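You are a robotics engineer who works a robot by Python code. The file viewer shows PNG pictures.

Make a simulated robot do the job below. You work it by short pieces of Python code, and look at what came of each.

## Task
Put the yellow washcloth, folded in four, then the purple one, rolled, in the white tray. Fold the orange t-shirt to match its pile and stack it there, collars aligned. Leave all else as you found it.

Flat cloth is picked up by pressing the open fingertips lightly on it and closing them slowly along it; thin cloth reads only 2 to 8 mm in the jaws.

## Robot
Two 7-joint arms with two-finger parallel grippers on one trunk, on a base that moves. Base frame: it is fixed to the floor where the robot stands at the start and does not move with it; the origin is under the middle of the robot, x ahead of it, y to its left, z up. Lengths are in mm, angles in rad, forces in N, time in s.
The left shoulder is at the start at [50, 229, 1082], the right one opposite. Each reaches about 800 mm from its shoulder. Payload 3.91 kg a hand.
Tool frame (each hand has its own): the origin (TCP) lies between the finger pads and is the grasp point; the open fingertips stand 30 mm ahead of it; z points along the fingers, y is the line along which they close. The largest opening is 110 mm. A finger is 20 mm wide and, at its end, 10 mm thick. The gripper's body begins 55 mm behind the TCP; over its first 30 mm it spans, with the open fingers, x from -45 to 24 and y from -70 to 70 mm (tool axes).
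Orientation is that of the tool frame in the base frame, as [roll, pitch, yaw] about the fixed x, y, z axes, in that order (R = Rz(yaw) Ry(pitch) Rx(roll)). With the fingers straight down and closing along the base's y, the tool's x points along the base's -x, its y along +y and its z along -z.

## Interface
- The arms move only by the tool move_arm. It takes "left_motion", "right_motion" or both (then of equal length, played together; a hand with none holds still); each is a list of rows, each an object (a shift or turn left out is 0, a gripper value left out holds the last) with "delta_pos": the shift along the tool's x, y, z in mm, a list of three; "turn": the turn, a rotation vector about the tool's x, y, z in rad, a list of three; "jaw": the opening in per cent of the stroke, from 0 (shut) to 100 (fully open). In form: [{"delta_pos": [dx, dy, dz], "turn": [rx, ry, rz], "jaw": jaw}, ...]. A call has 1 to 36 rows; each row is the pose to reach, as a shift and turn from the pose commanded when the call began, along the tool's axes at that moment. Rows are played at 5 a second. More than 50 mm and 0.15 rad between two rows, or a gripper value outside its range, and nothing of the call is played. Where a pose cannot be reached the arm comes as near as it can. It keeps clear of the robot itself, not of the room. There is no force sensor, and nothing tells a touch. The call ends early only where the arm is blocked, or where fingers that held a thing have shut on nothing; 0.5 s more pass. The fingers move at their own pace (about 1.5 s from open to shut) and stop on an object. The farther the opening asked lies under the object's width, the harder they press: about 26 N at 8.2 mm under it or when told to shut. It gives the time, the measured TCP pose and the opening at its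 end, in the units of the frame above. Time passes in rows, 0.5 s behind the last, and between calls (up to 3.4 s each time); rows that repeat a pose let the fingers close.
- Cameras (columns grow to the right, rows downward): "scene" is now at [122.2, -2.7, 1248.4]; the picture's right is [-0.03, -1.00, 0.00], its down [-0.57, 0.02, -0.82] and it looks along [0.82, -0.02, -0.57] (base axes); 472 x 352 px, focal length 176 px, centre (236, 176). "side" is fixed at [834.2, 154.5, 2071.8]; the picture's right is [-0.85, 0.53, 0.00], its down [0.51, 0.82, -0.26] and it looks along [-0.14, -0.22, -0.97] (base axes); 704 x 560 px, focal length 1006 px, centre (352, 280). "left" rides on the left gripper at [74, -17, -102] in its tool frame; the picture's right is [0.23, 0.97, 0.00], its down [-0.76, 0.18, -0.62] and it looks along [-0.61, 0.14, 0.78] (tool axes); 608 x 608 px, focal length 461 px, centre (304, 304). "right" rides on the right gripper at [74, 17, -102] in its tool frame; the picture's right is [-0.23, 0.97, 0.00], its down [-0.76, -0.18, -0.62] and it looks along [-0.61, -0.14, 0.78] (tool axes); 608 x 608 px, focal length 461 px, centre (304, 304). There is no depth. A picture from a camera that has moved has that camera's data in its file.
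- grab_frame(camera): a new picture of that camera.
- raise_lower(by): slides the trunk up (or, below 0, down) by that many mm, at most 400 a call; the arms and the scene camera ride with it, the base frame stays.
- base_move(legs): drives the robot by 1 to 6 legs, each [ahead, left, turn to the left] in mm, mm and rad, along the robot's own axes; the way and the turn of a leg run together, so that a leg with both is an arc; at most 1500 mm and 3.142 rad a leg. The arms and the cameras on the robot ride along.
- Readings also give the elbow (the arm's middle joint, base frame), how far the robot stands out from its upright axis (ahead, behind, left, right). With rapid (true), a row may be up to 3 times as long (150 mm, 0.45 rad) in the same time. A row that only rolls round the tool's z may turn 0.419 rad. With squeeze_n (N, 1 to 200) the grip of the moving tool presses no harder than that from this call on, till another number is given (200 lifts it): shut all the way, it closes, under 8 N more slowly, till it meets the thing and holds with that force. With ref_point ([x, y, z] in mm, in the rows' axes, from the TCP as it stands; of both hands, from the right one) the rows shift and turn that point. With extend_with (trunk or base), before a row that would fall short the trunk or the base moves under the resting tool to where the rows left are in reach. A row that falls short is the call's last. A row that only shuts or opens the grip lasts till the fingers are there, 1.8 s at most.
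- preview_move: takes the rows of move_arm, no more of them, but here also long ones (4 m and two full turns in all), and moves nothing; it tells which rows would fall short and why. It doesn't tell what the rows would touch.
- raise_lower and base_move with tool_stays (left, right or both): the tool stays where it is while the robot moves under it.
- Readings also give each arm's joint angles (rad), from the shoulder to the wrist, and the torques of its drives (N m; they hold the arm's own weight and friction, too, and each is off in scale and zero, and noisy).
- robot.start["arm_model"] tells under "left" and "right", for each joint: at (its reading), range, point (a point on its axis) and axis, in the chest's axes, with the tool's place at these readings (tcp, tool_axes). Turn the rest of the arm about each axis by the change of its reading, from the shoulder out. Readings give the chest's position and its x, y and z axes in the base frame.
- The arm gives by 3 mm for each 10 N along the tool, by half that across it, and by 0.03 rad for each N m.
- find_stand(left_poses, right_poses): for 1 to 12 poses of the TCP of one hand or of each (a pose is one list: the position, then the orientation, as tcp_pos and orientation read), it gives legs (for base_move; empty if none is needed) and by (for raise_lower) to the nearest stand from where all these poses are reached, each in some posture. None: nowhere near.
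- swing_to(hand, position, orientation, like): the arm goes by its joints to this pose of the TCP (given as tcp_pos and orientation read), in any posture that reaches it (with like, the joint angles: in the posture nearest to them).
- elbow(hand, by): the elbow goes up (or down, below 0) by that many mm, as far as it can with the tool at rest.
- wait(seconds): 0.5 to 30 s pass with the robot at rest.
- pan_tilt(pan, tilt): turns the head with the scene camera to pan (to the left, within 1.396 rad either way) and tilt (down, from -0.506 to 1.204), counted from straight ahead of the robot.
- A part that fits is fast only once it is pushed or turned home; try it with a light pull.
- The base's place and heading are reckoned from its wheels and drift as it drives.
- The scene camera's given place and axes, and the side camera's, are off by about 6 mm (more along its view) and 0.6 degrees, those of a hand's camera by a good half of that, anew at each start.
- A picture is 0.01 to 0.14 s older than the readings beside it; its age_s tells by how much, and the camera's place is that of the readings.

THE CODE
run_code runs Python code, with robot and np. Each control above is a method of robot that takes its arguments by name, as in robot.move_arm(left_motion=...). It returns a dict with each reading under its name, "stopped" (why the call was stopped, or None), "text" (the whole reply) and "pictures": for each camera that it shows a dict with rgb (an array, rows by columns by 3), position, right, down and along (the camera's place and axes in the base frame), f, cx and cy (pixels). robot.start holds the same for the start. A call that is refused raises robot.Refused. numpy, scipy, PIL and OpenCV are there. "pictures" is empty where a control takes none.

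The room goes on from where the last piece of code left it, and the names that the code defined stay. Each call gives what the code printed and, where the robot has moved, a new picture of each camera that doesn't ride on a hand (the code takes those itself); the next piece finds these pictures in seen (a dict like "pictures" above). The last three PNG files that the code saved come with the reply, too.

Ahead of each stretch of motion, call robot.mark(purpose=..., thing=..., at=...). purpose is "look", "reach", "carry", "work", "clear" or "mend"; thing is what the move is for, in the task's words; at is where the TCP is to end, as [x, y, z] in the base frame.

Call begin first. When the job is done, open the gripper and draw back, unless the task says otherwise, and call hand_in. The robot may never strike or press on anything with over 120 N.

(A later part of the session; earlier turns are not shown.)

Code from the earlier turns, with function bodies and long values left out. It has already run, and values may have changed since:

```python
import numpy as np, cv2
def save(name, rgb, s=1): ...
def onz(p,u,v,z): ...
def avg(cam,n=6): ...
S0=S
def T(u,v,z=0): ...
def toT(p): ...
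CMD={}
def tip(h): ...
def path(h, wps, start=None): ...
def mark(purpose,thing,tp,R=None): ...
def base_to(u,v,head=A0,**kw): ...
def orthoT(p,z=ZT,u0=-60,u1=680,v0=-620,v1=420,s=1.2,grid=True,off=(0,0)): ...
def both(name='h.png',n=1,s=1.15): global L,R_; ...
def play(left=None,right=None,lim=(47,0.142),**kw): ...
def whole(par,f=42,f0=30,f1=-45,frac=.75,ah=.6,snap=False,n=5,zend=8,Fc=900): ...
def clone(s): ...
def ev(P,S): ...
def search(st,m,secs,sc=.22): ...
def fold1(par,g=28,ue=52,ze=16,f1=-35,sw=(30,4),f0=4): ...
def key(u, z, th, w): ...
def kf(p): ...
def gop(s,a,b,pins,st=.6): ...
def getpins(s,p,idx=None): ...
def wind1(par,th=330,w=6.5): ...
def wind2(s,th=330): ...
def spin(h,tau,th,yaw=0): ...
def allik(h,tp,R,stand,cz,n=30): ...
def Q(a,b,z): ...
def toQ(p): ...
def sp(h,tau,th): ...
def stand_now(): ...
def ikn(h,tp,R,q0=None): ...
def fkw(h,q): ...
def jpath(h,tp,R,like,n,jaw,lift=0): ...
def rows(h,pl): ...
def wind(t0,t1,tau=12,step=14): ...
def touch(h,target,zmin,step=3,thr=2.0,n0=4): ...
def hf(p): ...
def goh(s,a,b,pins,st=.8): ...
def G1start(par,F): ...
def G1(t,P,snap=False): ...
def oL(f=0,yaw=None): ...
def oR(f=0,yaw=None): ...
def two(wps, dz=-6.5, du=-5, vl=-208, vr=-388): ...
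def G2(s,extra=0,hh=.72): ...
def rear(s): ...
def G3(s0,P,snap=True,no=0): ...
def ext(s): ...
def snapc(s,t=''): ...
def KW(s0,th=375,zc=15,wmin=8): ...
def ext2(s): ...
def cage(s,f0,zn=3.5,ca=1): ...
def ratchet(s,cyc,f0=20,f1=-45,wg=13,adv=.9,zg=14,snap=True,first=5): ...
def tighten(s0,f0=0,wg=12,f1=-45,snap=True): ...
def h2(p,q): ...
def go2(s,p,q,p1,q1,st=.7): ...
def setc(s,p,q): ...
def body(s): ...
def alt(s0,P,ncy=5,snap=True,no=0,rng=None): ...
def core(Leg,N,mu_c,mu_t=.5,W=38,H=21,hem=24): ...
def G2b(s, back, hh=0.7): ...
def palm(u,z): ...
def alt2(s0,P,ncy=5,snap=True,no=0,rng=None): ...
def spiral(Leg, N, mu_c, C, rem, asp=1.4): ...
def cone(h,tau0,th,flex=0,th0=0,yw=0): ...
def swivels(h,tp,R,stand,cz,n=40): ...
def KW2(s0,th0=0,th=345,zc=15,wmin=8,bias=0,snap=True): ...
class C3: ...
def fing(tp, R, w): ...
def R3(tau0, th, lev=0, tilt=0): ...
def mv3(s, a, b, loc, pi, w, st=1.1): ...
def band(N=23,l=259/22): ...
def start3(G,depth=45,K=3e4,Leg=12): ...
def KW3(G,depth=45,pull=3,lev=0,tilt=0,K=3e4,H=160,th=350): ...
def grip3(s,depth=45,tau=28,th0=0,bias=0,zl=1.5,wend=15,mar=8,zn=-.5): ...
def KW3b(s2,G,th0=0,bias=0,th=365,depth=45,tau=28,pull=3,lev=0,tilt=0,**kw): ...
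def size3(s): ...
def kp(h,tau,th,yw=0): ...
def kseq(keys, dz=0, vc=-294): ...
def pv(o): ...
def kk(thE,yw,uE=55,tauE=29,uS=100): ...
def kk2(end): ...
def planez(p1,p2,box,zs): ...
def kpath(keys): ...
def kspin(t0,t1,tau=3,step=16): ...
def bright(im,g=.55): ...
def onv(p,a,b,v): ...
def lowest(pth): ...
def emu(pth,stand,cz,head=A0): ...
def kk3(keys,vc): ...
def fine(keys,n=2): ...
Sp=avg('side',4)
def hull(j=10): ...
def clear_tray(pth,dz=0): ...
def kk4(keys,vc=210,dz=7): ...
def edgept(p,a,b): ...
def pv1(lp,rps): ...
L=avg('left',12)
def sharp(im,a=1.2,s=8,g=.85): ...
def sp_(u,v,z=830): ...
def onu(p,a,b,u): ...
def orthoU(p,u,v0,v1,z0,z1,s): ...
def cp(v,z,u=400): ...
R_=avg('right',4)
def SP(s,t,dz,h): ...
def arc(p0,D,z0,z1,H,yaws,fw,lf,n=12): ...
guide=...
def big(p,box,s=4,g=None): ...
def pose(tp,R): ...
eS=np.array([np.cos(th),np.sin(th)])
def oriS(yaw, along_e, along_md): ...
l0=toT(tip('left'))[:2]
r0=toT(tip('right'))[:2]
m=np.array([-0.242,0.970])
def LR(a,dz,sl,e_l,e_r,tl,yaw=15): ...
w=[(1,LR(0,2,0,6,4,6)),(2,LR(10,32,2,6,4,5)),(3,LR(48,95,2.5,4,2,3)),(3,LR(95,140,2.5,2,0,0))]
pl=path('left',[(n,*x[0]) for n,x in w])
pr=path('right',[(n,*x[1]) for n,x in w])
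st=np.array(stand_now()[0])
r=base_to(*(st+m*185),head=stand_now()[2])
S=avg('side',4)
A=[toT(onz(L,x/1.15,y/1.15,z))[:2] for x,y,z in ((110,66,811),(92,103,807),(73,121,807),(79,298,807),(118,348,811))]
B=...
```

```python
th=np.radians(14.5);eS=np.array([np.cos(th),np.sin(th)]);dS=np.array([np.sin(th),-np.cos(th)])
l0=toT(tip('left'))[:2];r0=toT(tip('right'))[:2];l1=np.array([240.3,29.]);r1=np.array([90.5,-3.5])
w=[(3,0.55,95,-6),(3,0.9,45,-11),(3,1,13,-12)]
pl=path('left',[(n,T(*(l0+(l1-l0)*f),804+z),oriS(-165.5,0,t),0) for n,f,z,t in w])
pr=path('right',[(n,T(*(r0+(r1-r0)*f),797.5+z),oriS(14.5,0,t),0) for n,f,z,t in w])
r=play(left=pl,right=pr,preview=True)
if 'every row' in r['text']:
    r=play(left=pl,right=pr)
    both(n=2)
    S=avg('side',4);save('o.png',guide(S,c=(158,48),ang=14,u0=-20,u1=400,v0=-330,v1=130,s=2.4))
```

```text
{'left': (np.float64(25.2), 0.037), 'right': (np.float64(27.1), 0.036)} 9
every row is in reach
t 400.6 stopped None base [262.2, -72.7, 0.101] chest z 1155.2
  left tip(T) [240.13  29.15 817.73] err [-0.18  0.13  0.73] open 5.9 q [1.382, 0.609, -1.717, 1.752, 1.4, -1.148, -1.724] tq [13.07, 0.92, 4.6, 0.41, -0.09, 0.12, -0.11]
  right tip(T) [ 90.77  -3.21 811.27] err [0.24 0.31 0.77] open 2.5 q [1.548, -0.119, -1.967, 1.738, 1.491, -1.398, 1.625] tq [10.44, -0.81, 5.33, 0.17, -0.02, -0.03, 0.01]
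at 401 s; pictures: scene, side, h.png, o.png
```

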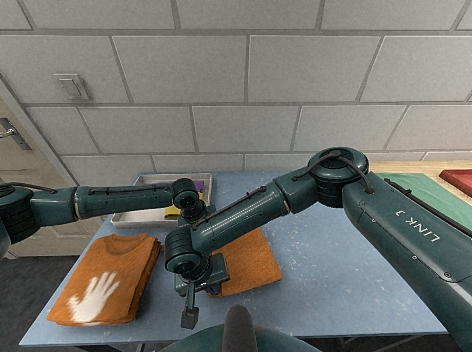

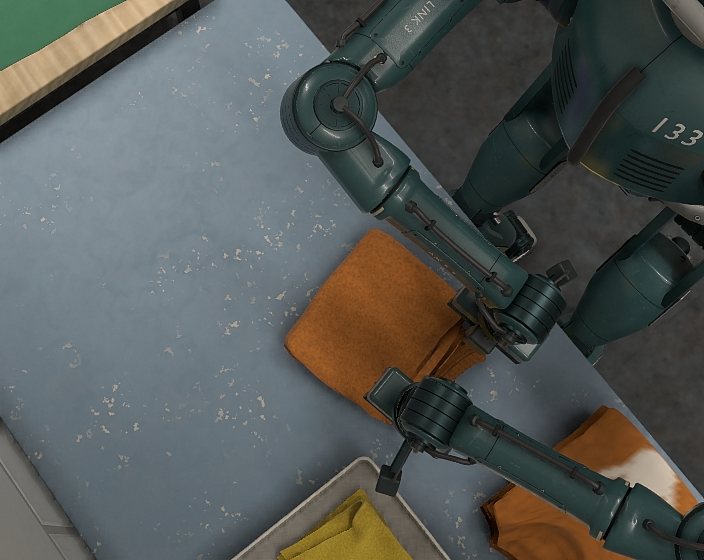

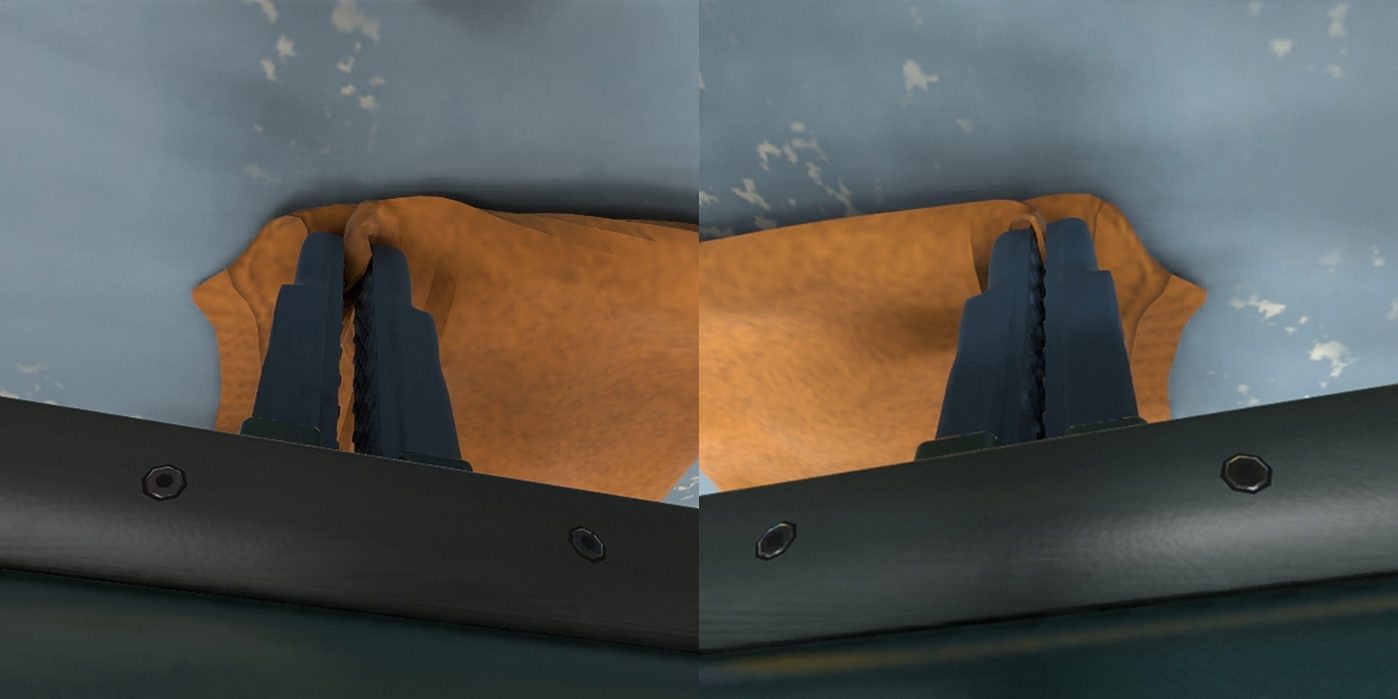

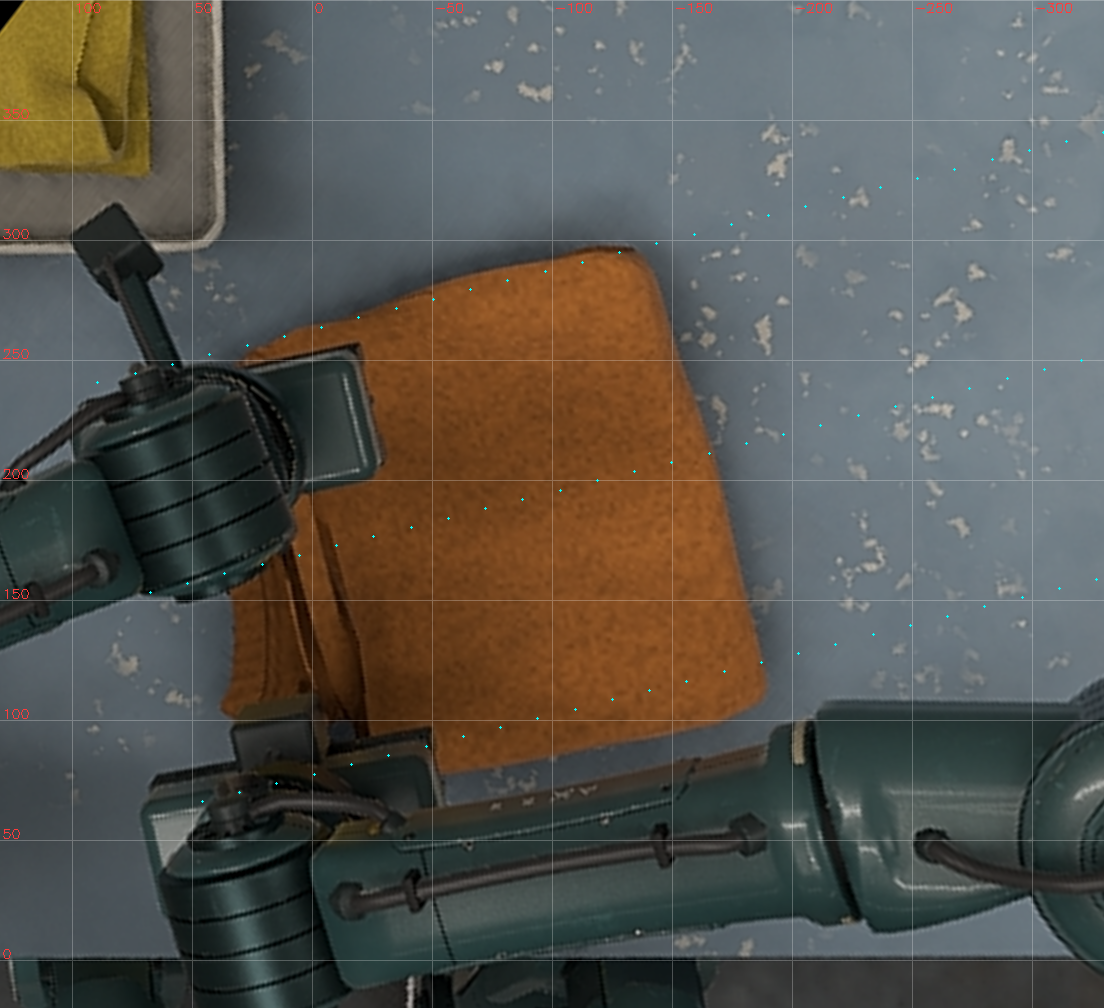

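```python
Rl=CMD['left'][1];Rr=CMD['right'][1]
pl=path('left',[(4,T(*(l1-dS*15),826),Rl,34),(2,T(*(l1-dS*19),846),Rl,37)])
pr=path('right',[(4,T(*(r1-dS*15),819.5),Rr,34),(2,T(*(r1-dS*19),840),Rr,37)])
mark('reach',"orange t-shirt, collar end",T(*(l1-dS*17),808),Rl)
r=play(left=pl,right=pr)
both(n=3)
S=avg('side',4);save('o.png',guide(S,c=(158,48),ang=14,u0=-20,u1=400,v0=-330,v1=130,s=2.4))
```

```text
t 402.6 stopped None base [262.2, -72.7, 0.101] chest z 1155.1
  left tip(T) [235.13  47.54 846.16] err [-0.42  0.11  0.16] open 37.3 q [1.424, 0.688, -1.688, 1.829, 1.44, -1.192, -1.738] tq [13.86, 0.21, 5.45, 0.38, 0.03, 0.08, -0.05]
  right tip(T) [ 85.85  15.49 840.57] err [0.05 0.6  0.57] open 37.4 q [1.583, -0.157, -1.895, 1.721, 1.543, -1.456, 1.63] tq [10.78, -0.36, 5.37, -0.09, -0.03, -0.05, -0.06]
at 403 s; pictures: scene, side, h.png, o.png
```

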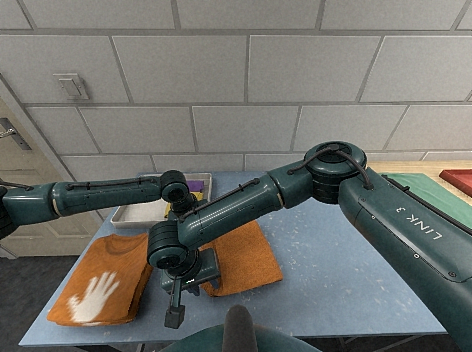

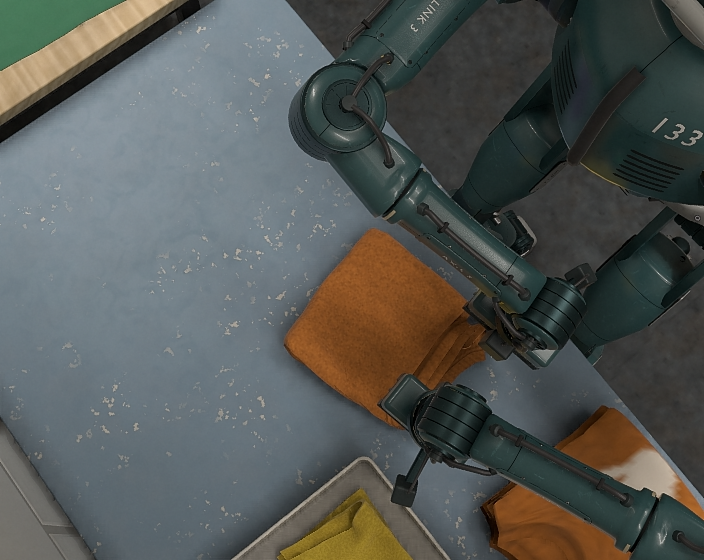

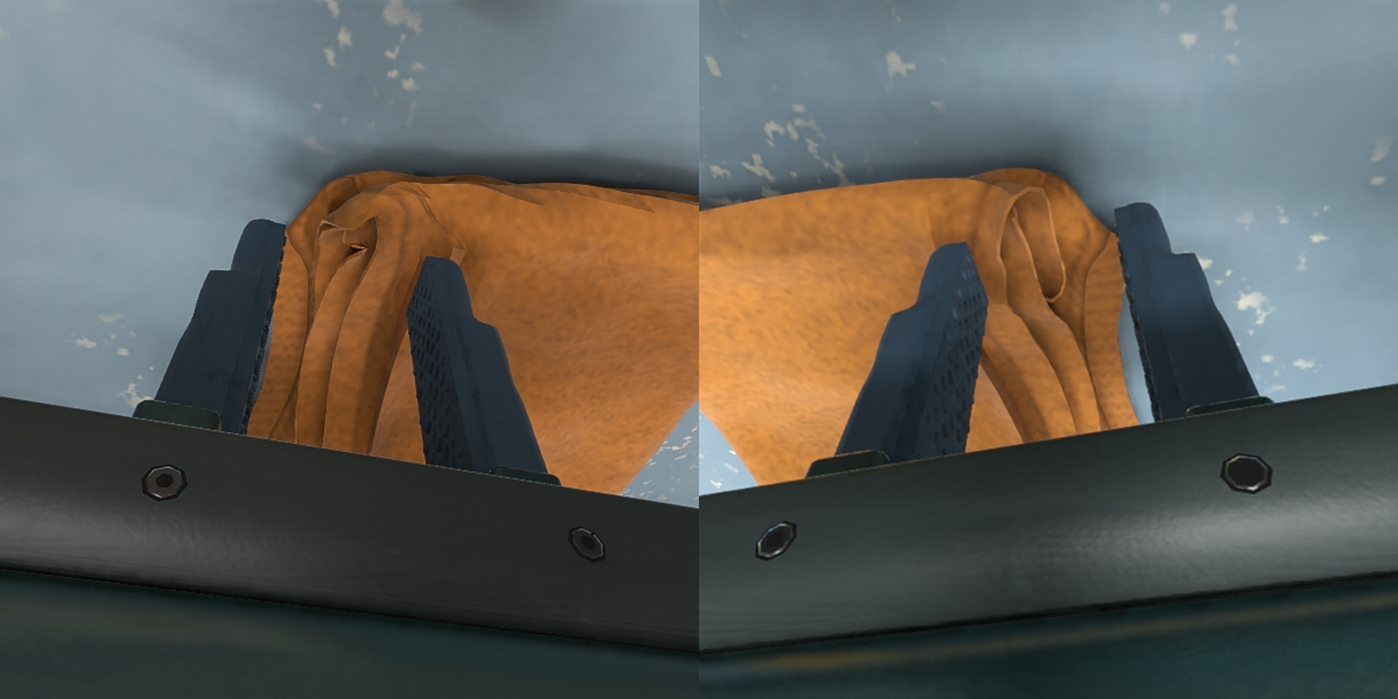

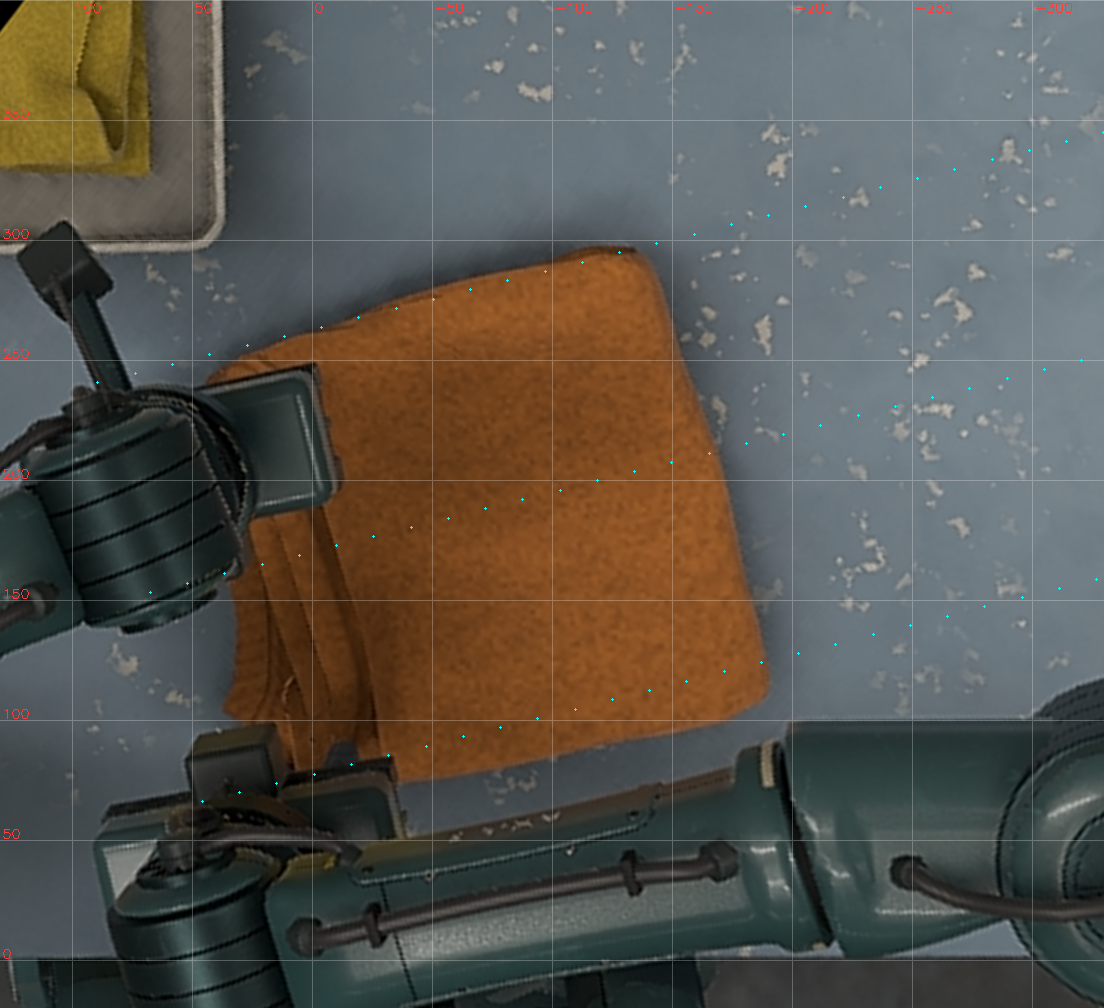

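```python
Ly=L;Ry=R_
save('l.png',np.hstack([big(L,(190,120,450,400),3,0.7),big(R_,(150,120,410,400),3,0.7)]))
save('o.png',np.hstack([orthoT(L,z=818,u0=130,u1=280,v0=-30,v1=80,s=6),orthoT(R_,z=812,u0=50,u1=200,v0=-50,v1=60,s=6)]))
save('s.png',np.hstack([big(S,(380,270,510,420),6,0.6),big(Sp if False else S0,(470,395,704,560),4,0.7)[:900].repeat(1,0) if False else big(S,(380,270,510,420),6,0.9)]))
```

```text
at 403 s; pictures: l.png, o.png, s.png
```

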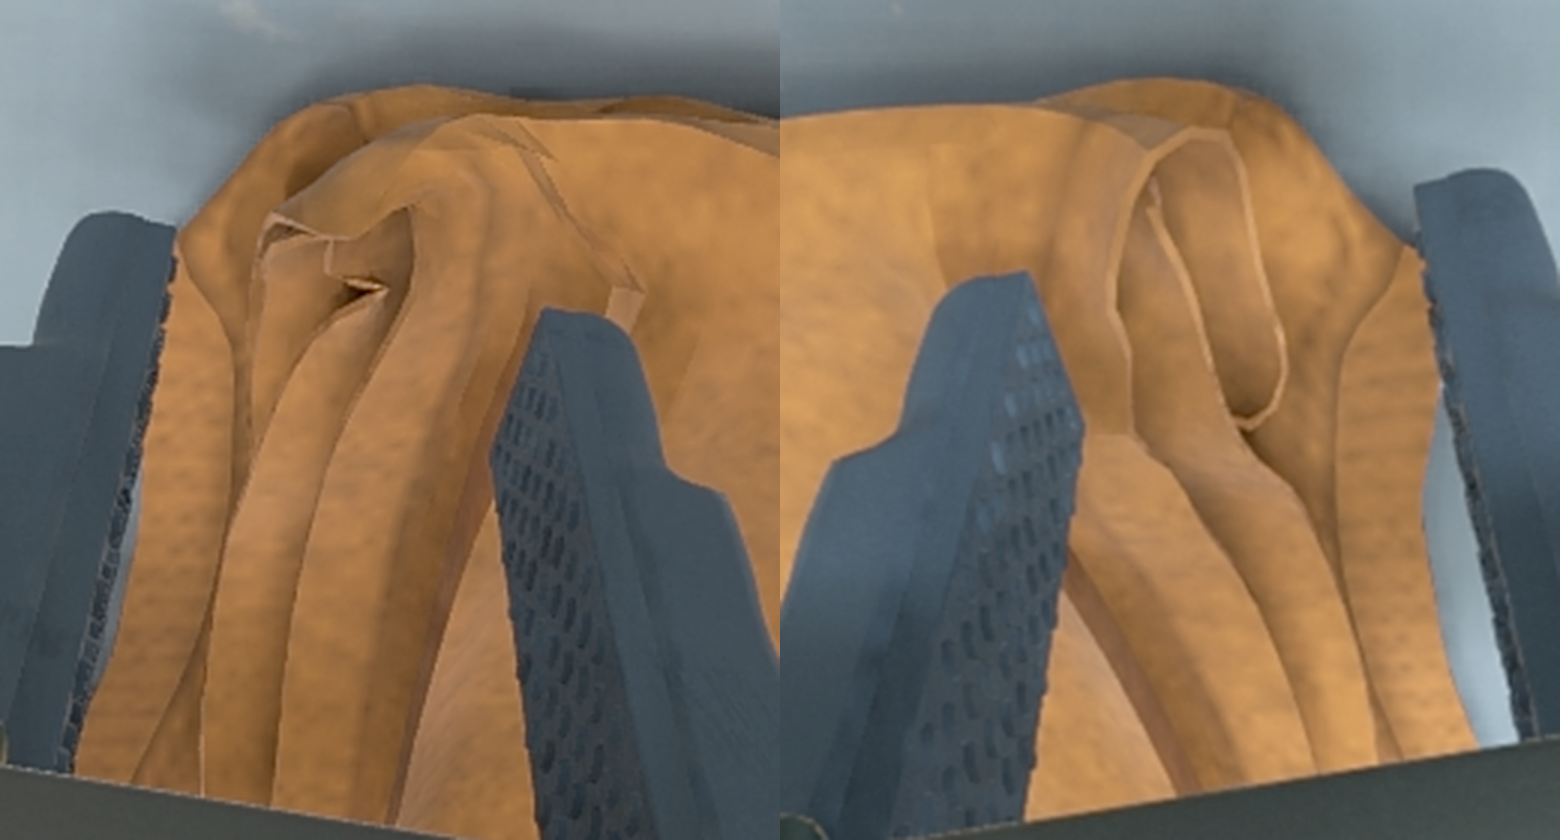

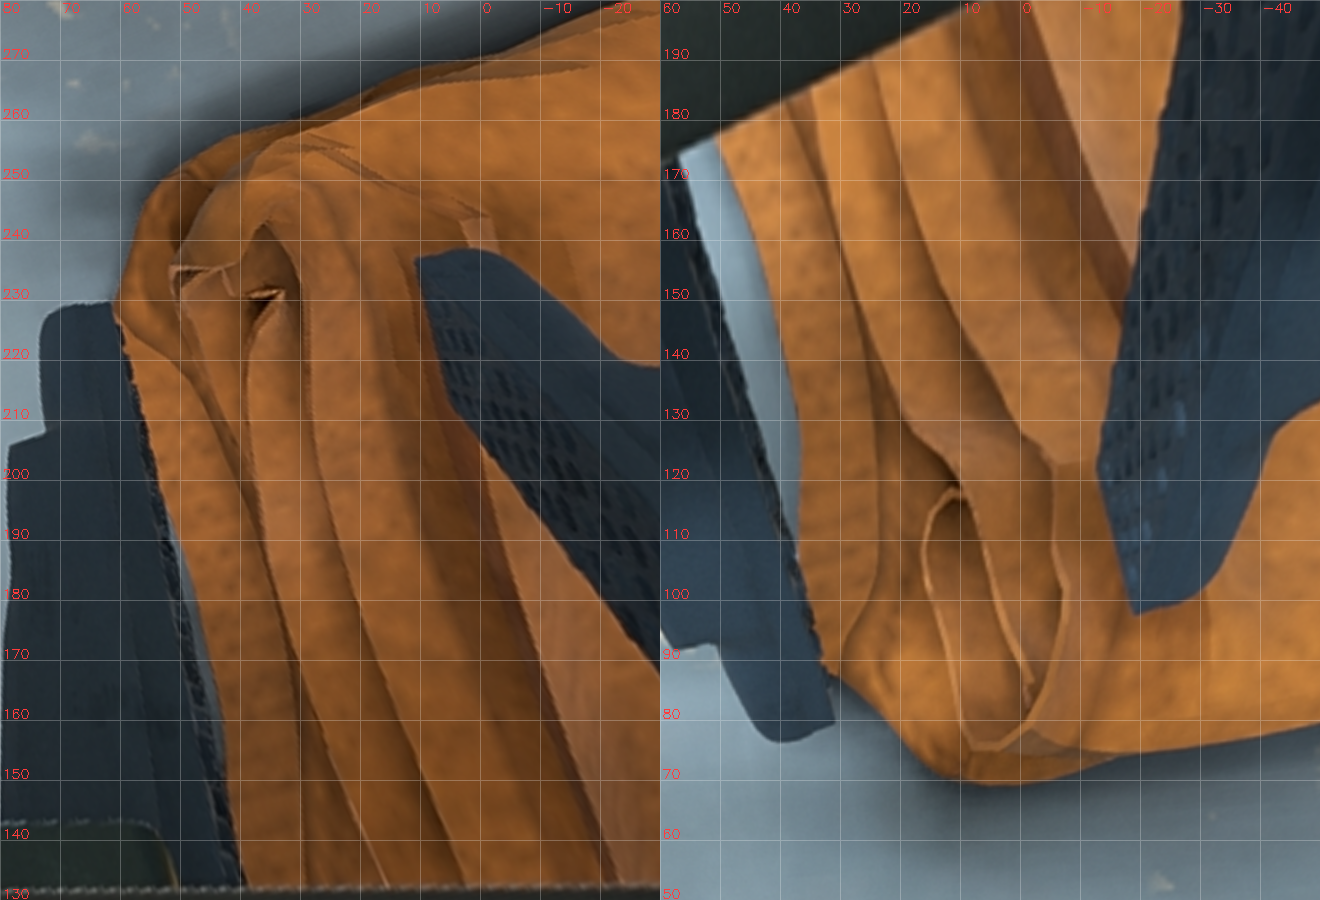

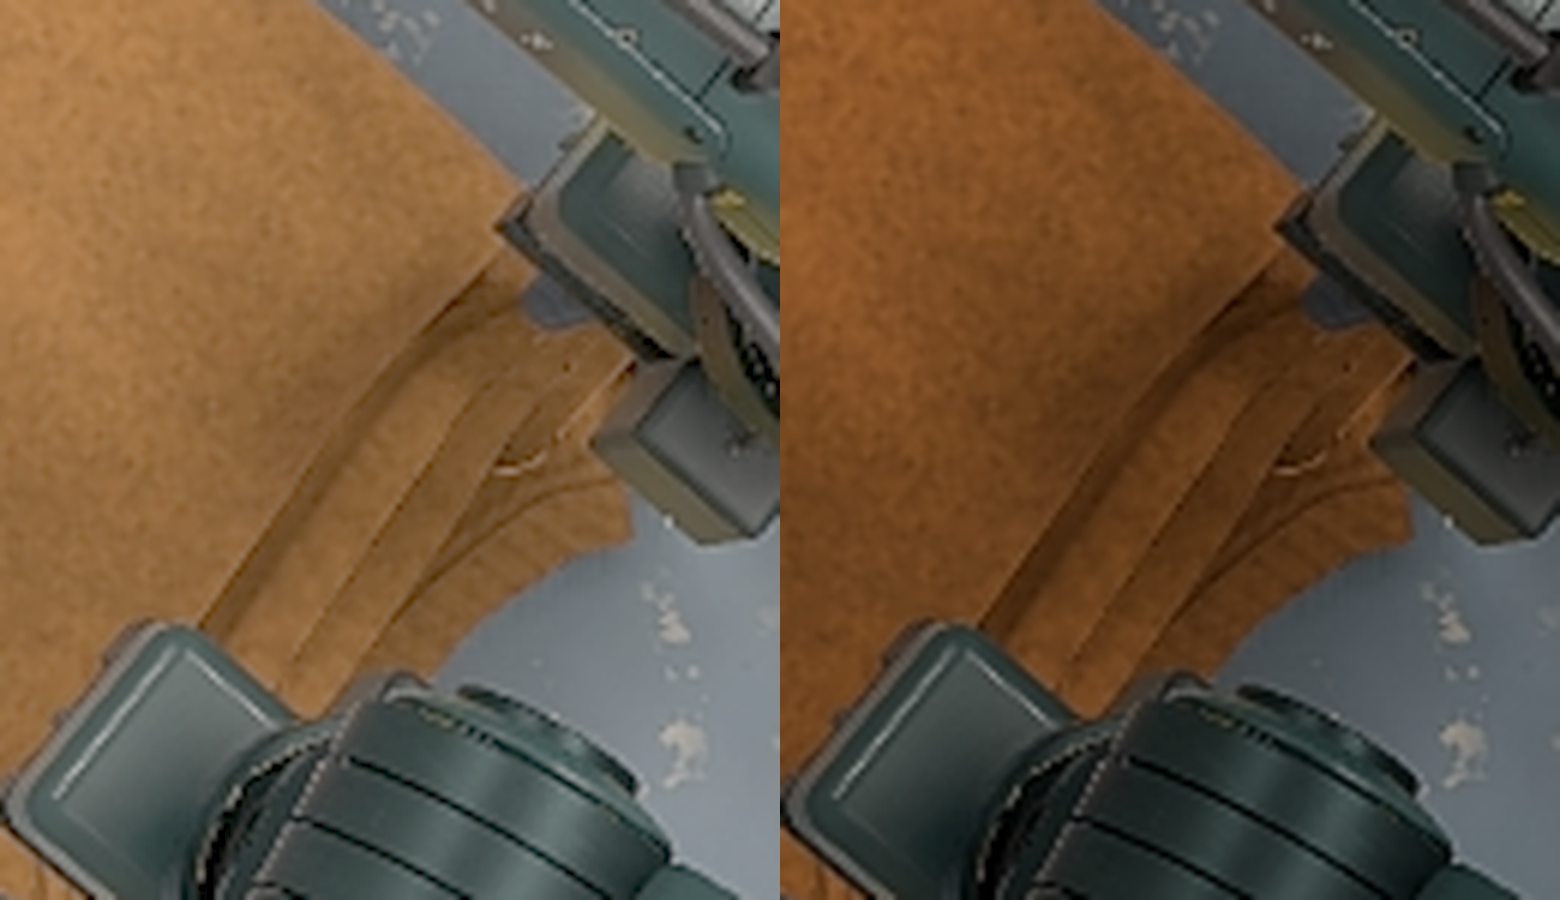

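```python
gl=np.array([237.5,42.8]);gr=np.array([86.5,8.9])
pl=path('left',[(2,T(*(gl+dS*1),834),Rl,42),(3,T(*gl,806.7),Rl,42)])
pr=path('right',[(2,T(*(gr+dS*1),828),Rr,42),(3,T(*gr,800.2),Rr,42)])
r=play(left=pl,right=pr)
both(n=2)
```

```text
t 403.9 stopped None base [262.2, -72.8, 0.101] chest z 1155.5
  left tip(T) [237.92  42.47 810.66] err [ 0.45 -0.28  3.96] open 42.1 q [1.356, 0.651, -1.712, 1.768, 1.379, -1.134, -1.747] tq [10.0, 0.42, 2.73, -0.15, -0.14, 0.05, -0.13]
  right tip(T) [ 86.7    9.26 804.66] err [0.17 0.38 4.46] open 41.8 q [1.515, -0.157, -1.963, 1.695, 1.473, -1.407, 1.63] tq [7.9, -0.49, 3.33, 0.46, -0.05, 0.41, -0.05]
at 404 s; pictures: scene, side, h.png
```

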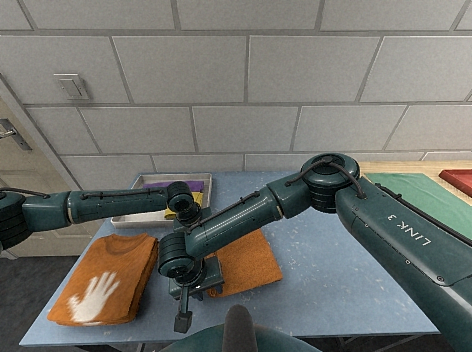

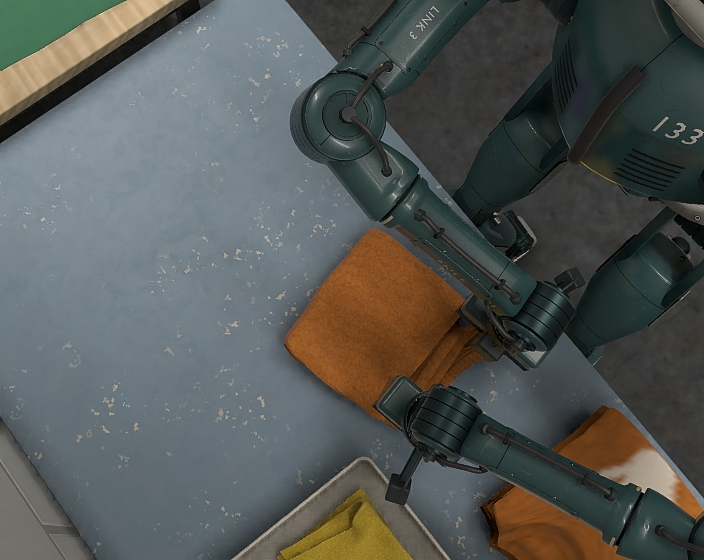

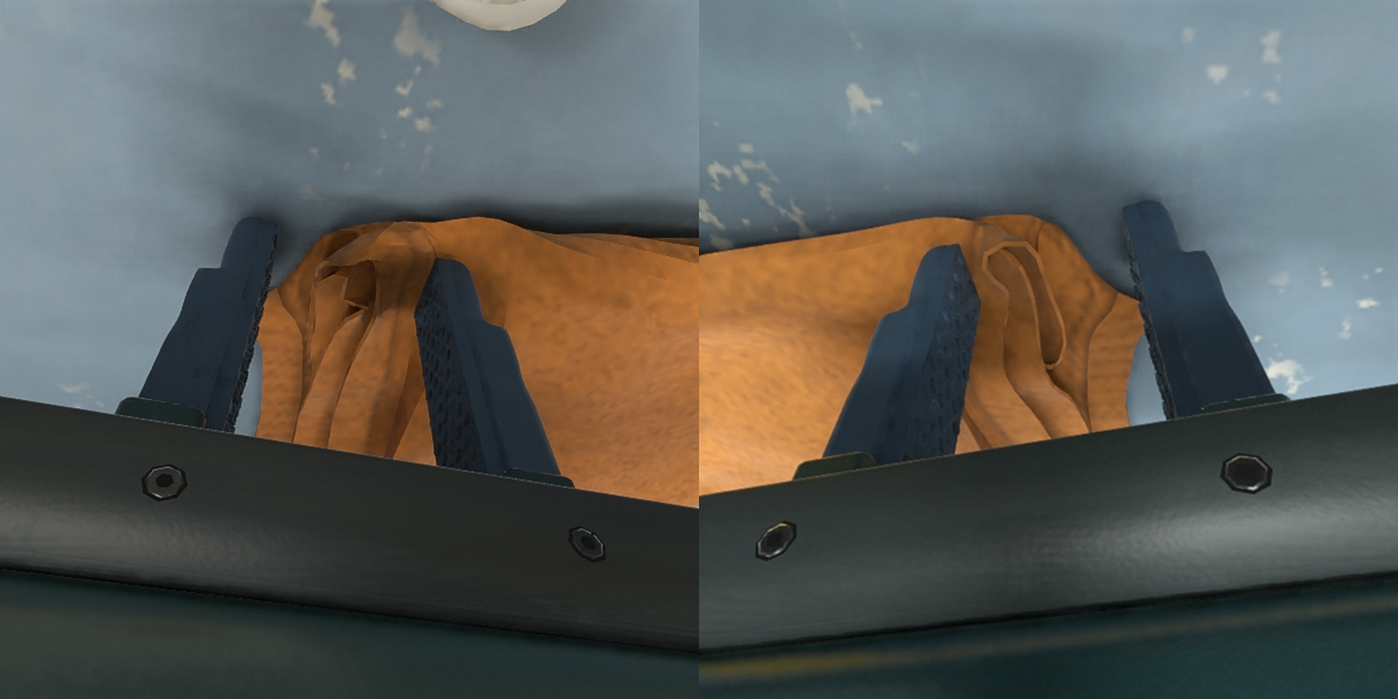

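```python
def scoop(g,zc,yaw):
    I=g+dS*21*np.cos(np.radians(12));zi=zc+21*np.sin(np.radians(12))+0.5
    out=[]
    for gap,t in ((39,15),(35,18),(31,19),(27,19),(23,19),(19,19),(15,18),(10,16),(4,14),(0,13),(0,13),(0,13)):
        ge=max(gap,9);a=np.radians(t)
        out.append((T(*(I-dS*ge/2*np.cos(a)),zi-ge/2*np.sin(a)),oriS(yaw,0,-t),gap))
    return out
pl=scoop(gl,806.7,-165.5);pr=scoop(gr,800.2,14.5)
r=play(left=pl,right=pr,preview=True)
if 'every row' in r['text']:
    r=play(left=pl,right=pr)
    both(n=3)
    save('l.png',np.hstack([big(L,(190,120,450,400),3,0.7),big(R_,(150,120,410,400),3,0.7)]))
```

```text
{'left': (np.float64(3.6), 0.052), 'right': (np.float64(3.6), 0.052)} 12
every row is in reach
t 406.8 stopped None base [262.2, -72.7, 0.101] chest z 1155.6
  left tip(T) [241.49  26.75 811.99] err [-0.02 -0.41  1.44] open 4.5 q [1.346, 0.614, -1.695, 1.742, 1.389, -1.129, -1.749] tq [12.94, 0.77, 4.35, 0.12, -0.19, -0.05, -0.08]
  right tip(T) [ 90.82  -5.72 807.28] err [0.17 1.05 3.23] open 7.3 q [1.538, -0.126, -1.977, 1.733, 1.475, -1.408, 1.637] tq [9.18, 0.02, 3.01, 0.19, 0.13, 0.12, -0.02]
at 407 s; pictures: scene, side, h.png, l.png
```

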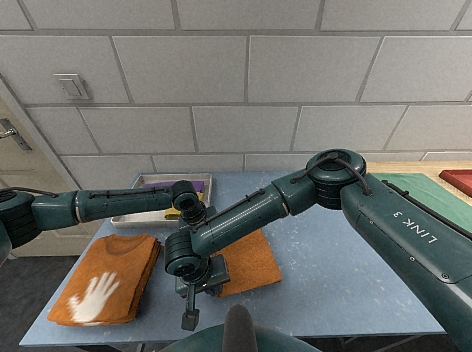

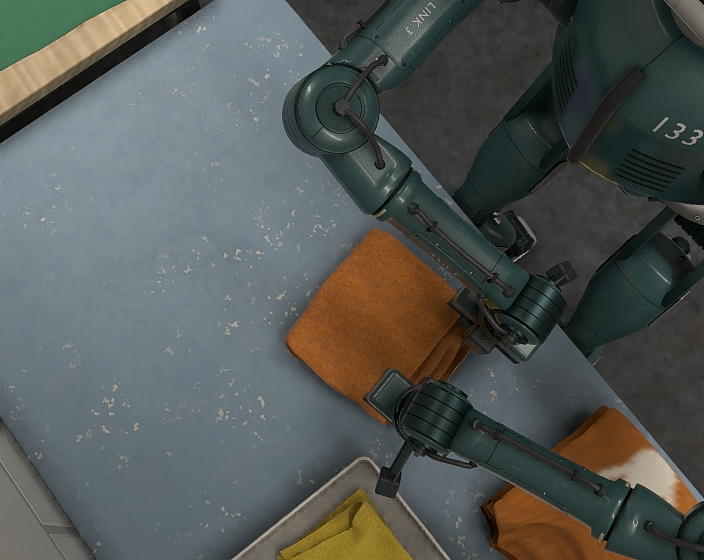

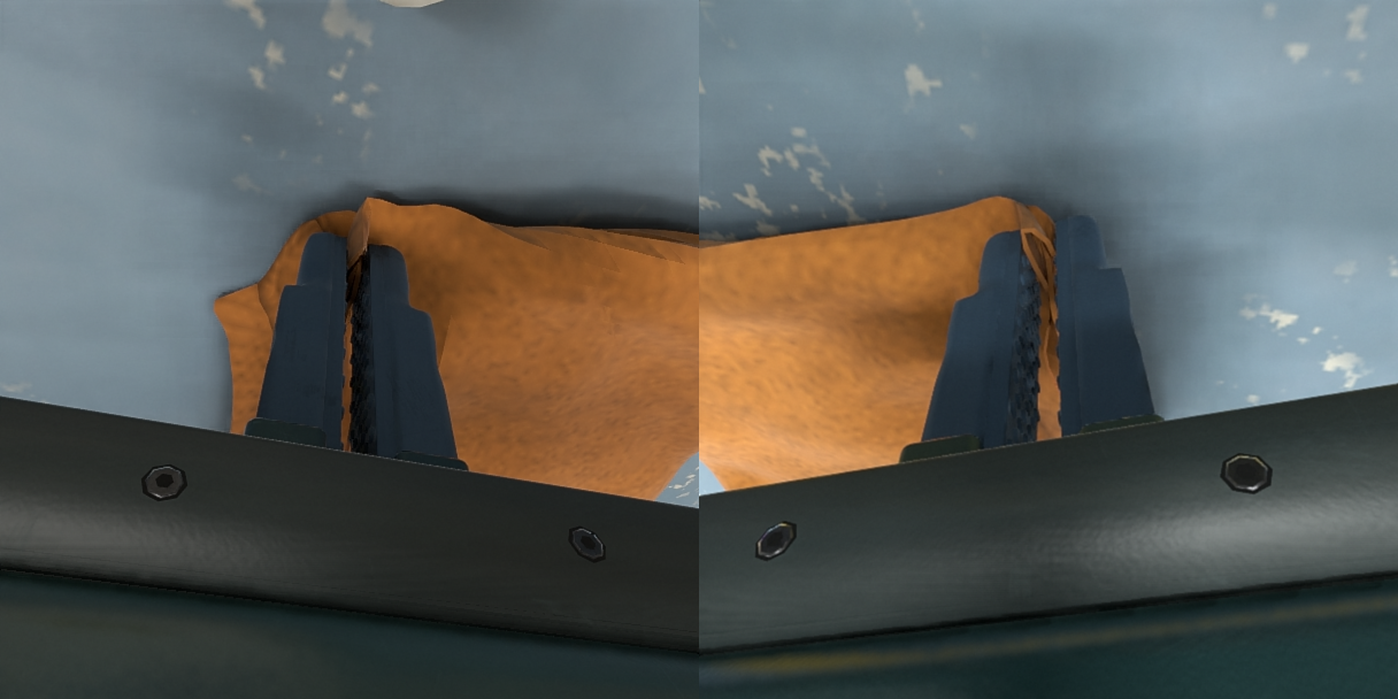

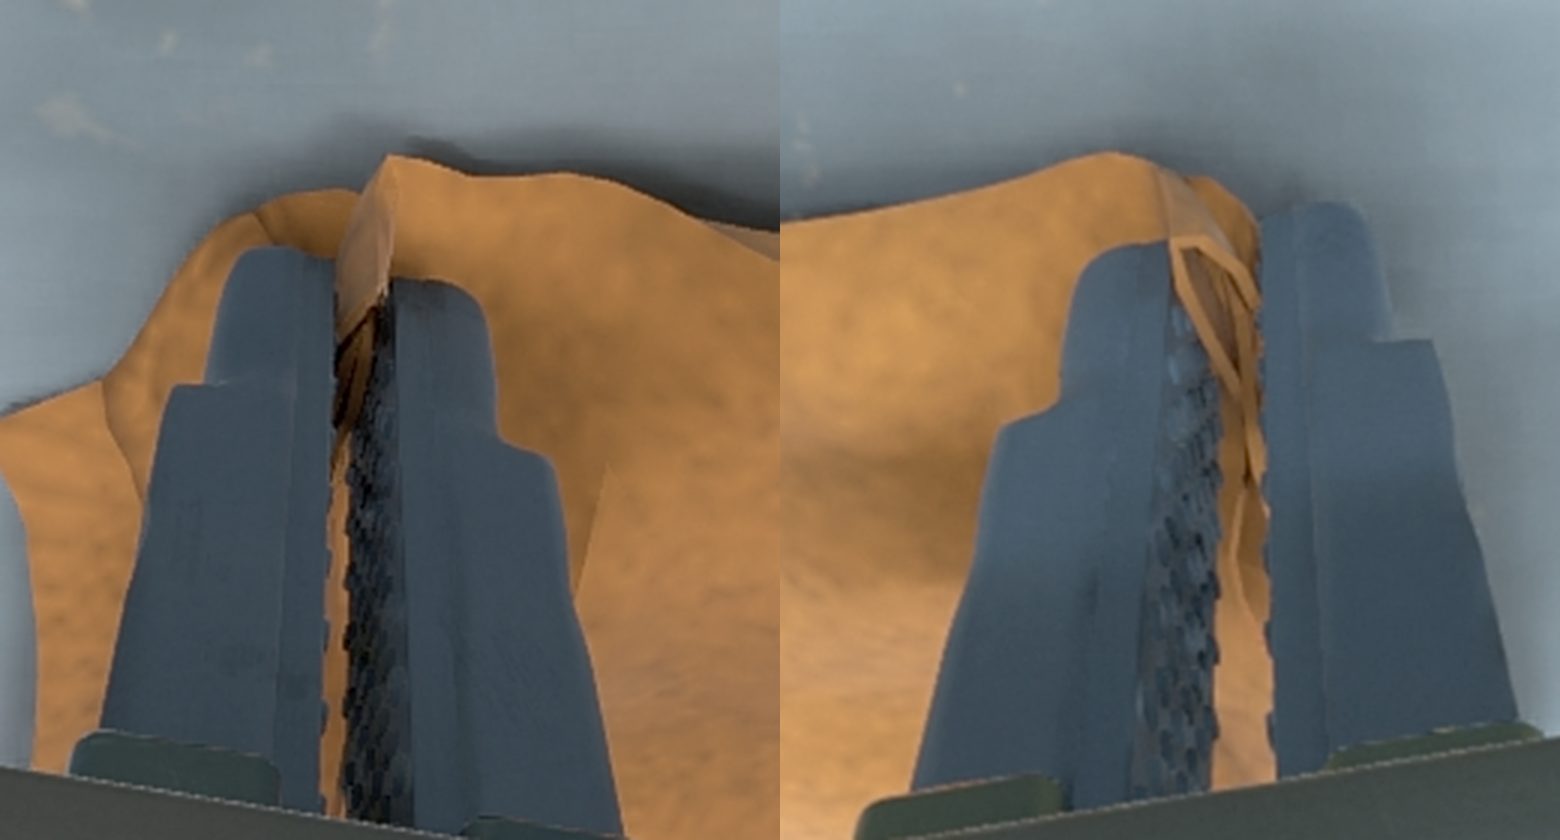

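```python
print('collar corner now',toT(onz(L,215/1.15,298/1.15,806)),'corner',toT(onz(L,310/1.15,217/1.15,809)))
I=gl+dS*21*np.cos(np.radians(12))+dS*1.5+eS*2
def lp(gap,t,zi,I=None,j=None):
    I=globals()['I'] if I is None else I
    a=np.radians(t);ge=max(gap,8)
    return T(*(I-dS*ge/2*np.cos(a)),zi-ge/2*np.sin(a)),oriS(-165.5,0,-t),gap if j is None else j
pl=[lp(12,12,820),lp(26,11,821),lp(40,12,821),lp(46,14,818),lp(46,15.5,814),lp(46,16,812.5)]
mark('mend',"orange t-shirt, far shoulder corner",pl[-1][0],pl[-1][1])
r=play(left=pl)
both(n=3)
save('l.png',big(L,(90,120,450,400),3,0.7))
```

```text
collar corner now [217.09  57.9  806.  ] corner [251.48  43.6  809.  ]
t 408.4 stopped None base [262.1, -72.7, 0.101] chest z 1154.6
  left tip(T) [239.46  44.41 813.31] err [-0.06  1.04  7.15] open 45.8 q [1.353, 0.693, -1.709, 1.787, 1.395, -1.073, -1.784] tq [7.38, -0.36, 1.79, -0.75, -0.19, 0.54, -0.13]
  right tip(T) [ 90.55  -5.68 807.38] err [-0.1   1.06  3.33] open 7.2 q [1.538, -0.126, -1.976, 1.733, 1.475, -1.408, 1.637] tq [9.03, -0.04, 3.58, 0.17, 0.2, 0.14, -0.02]
at 409 s; pictures: scene, side, h.png, l.png
```

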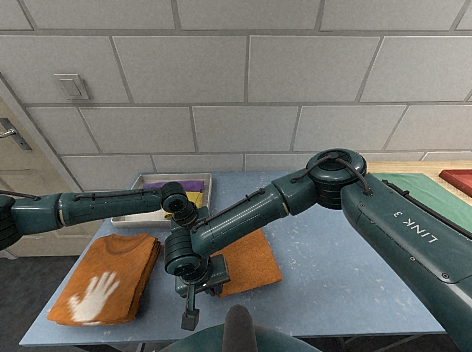

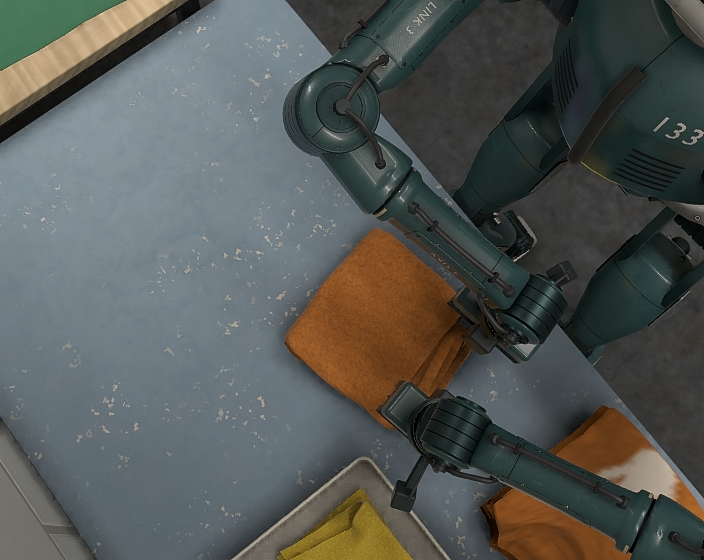

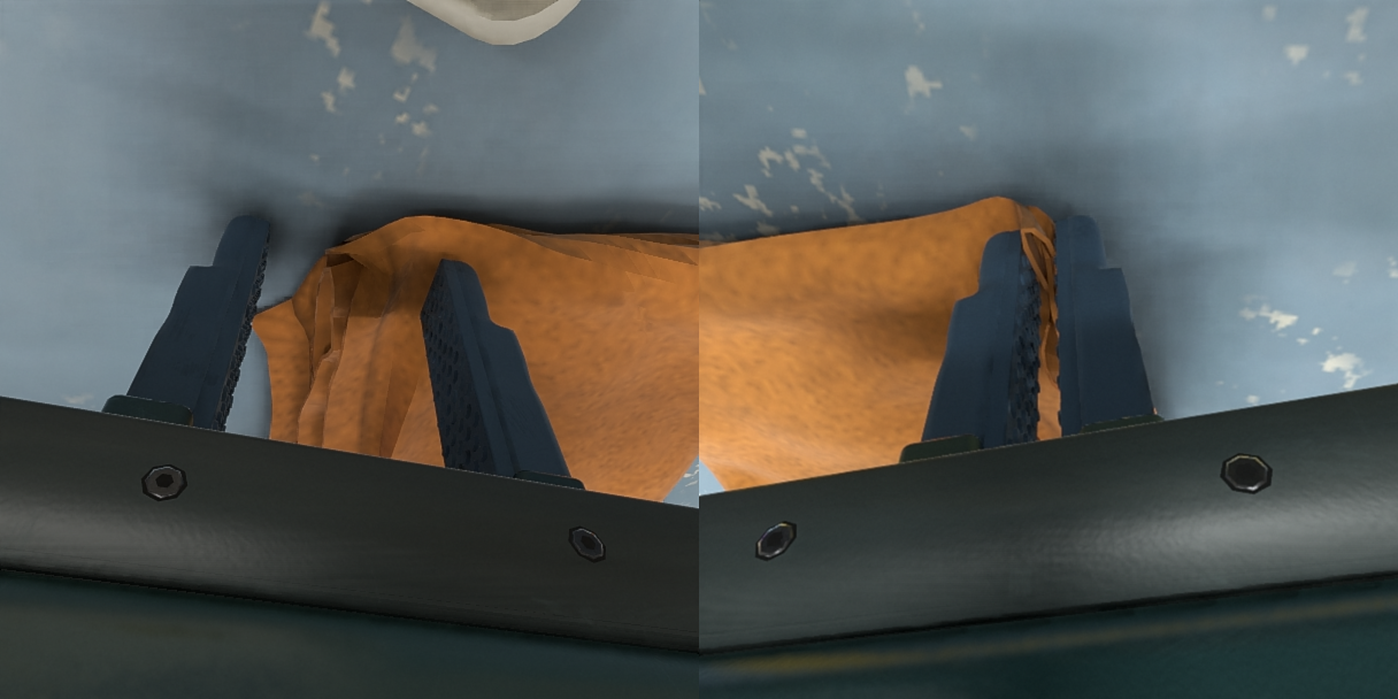

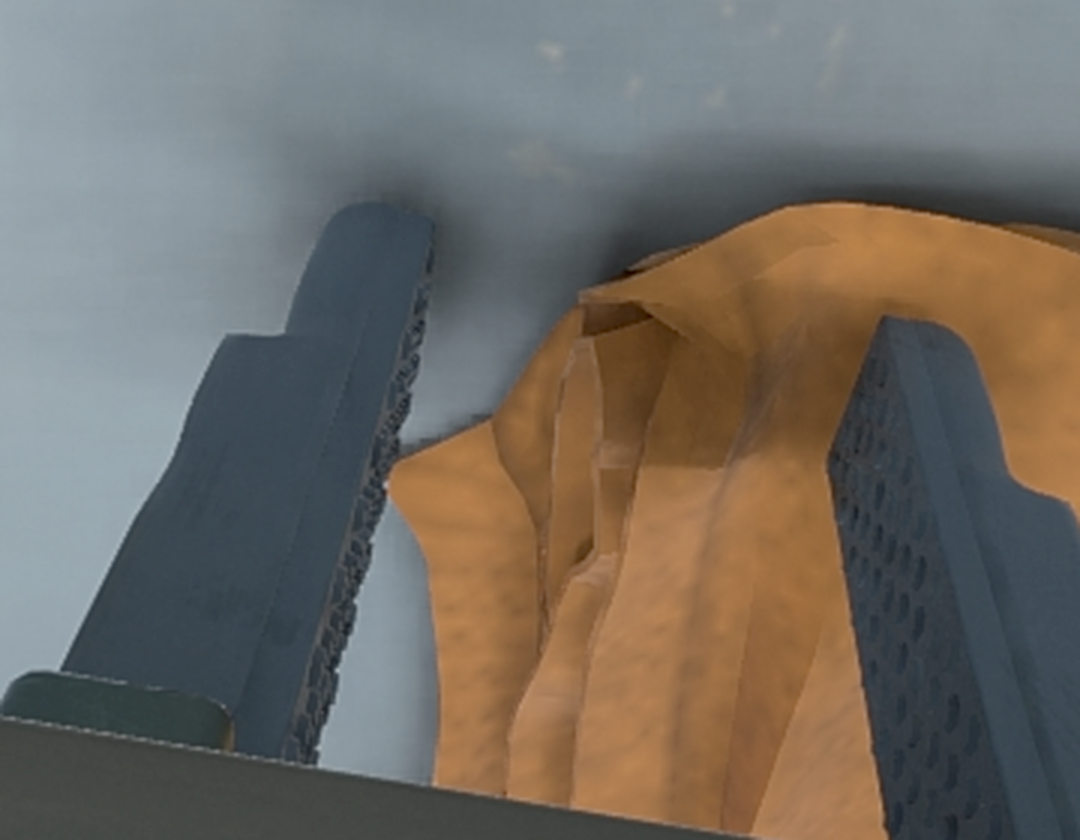

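```python
I=I+dS*12.5
pl=[lp(46,13,824,I=I-dS*11),lp(49,10,827,I=I-dS*3),lp(50,9,820),lp(50,8.5,812),lp(50,8.5,808.5),lp(46,8.5,808),lp(42,8.5,807.5),lp(38,8.8,807.5),lp(34,9.3,807.5),lp(30,10.3,807.5)]
r=play(left=pl)
both(n=3)
save('l.png',big(L,(90,120,450,400),3,0.7))
```

```text
t 411.6 stopped None base [262.2, -72.7, 0.101] chest z 1154.3
  left tip(T) [244.61  24.72 809.07] err [0.16 0.59 4.25] open 29.4 q [1.368, 0.567, -1.719, 1.709, 1.384, -1.166, -1.716] tq [10.95, -0.27, 3.46, -0.29, -0.07, -0.04, -0.11]
  right tip(T) [ 90.7   -5.72 807.27] err [0.05 1.04 3.22] open 7.2 q [1.538, -0.124, -1.974, 1.733, 1.478, -1.408, 1.634] tq [8.98, -0.14, 3.43, 0.48, 0.18, 0.12, -0.01]
at 413 s; pictures: scene, side, h.png, l.png
```

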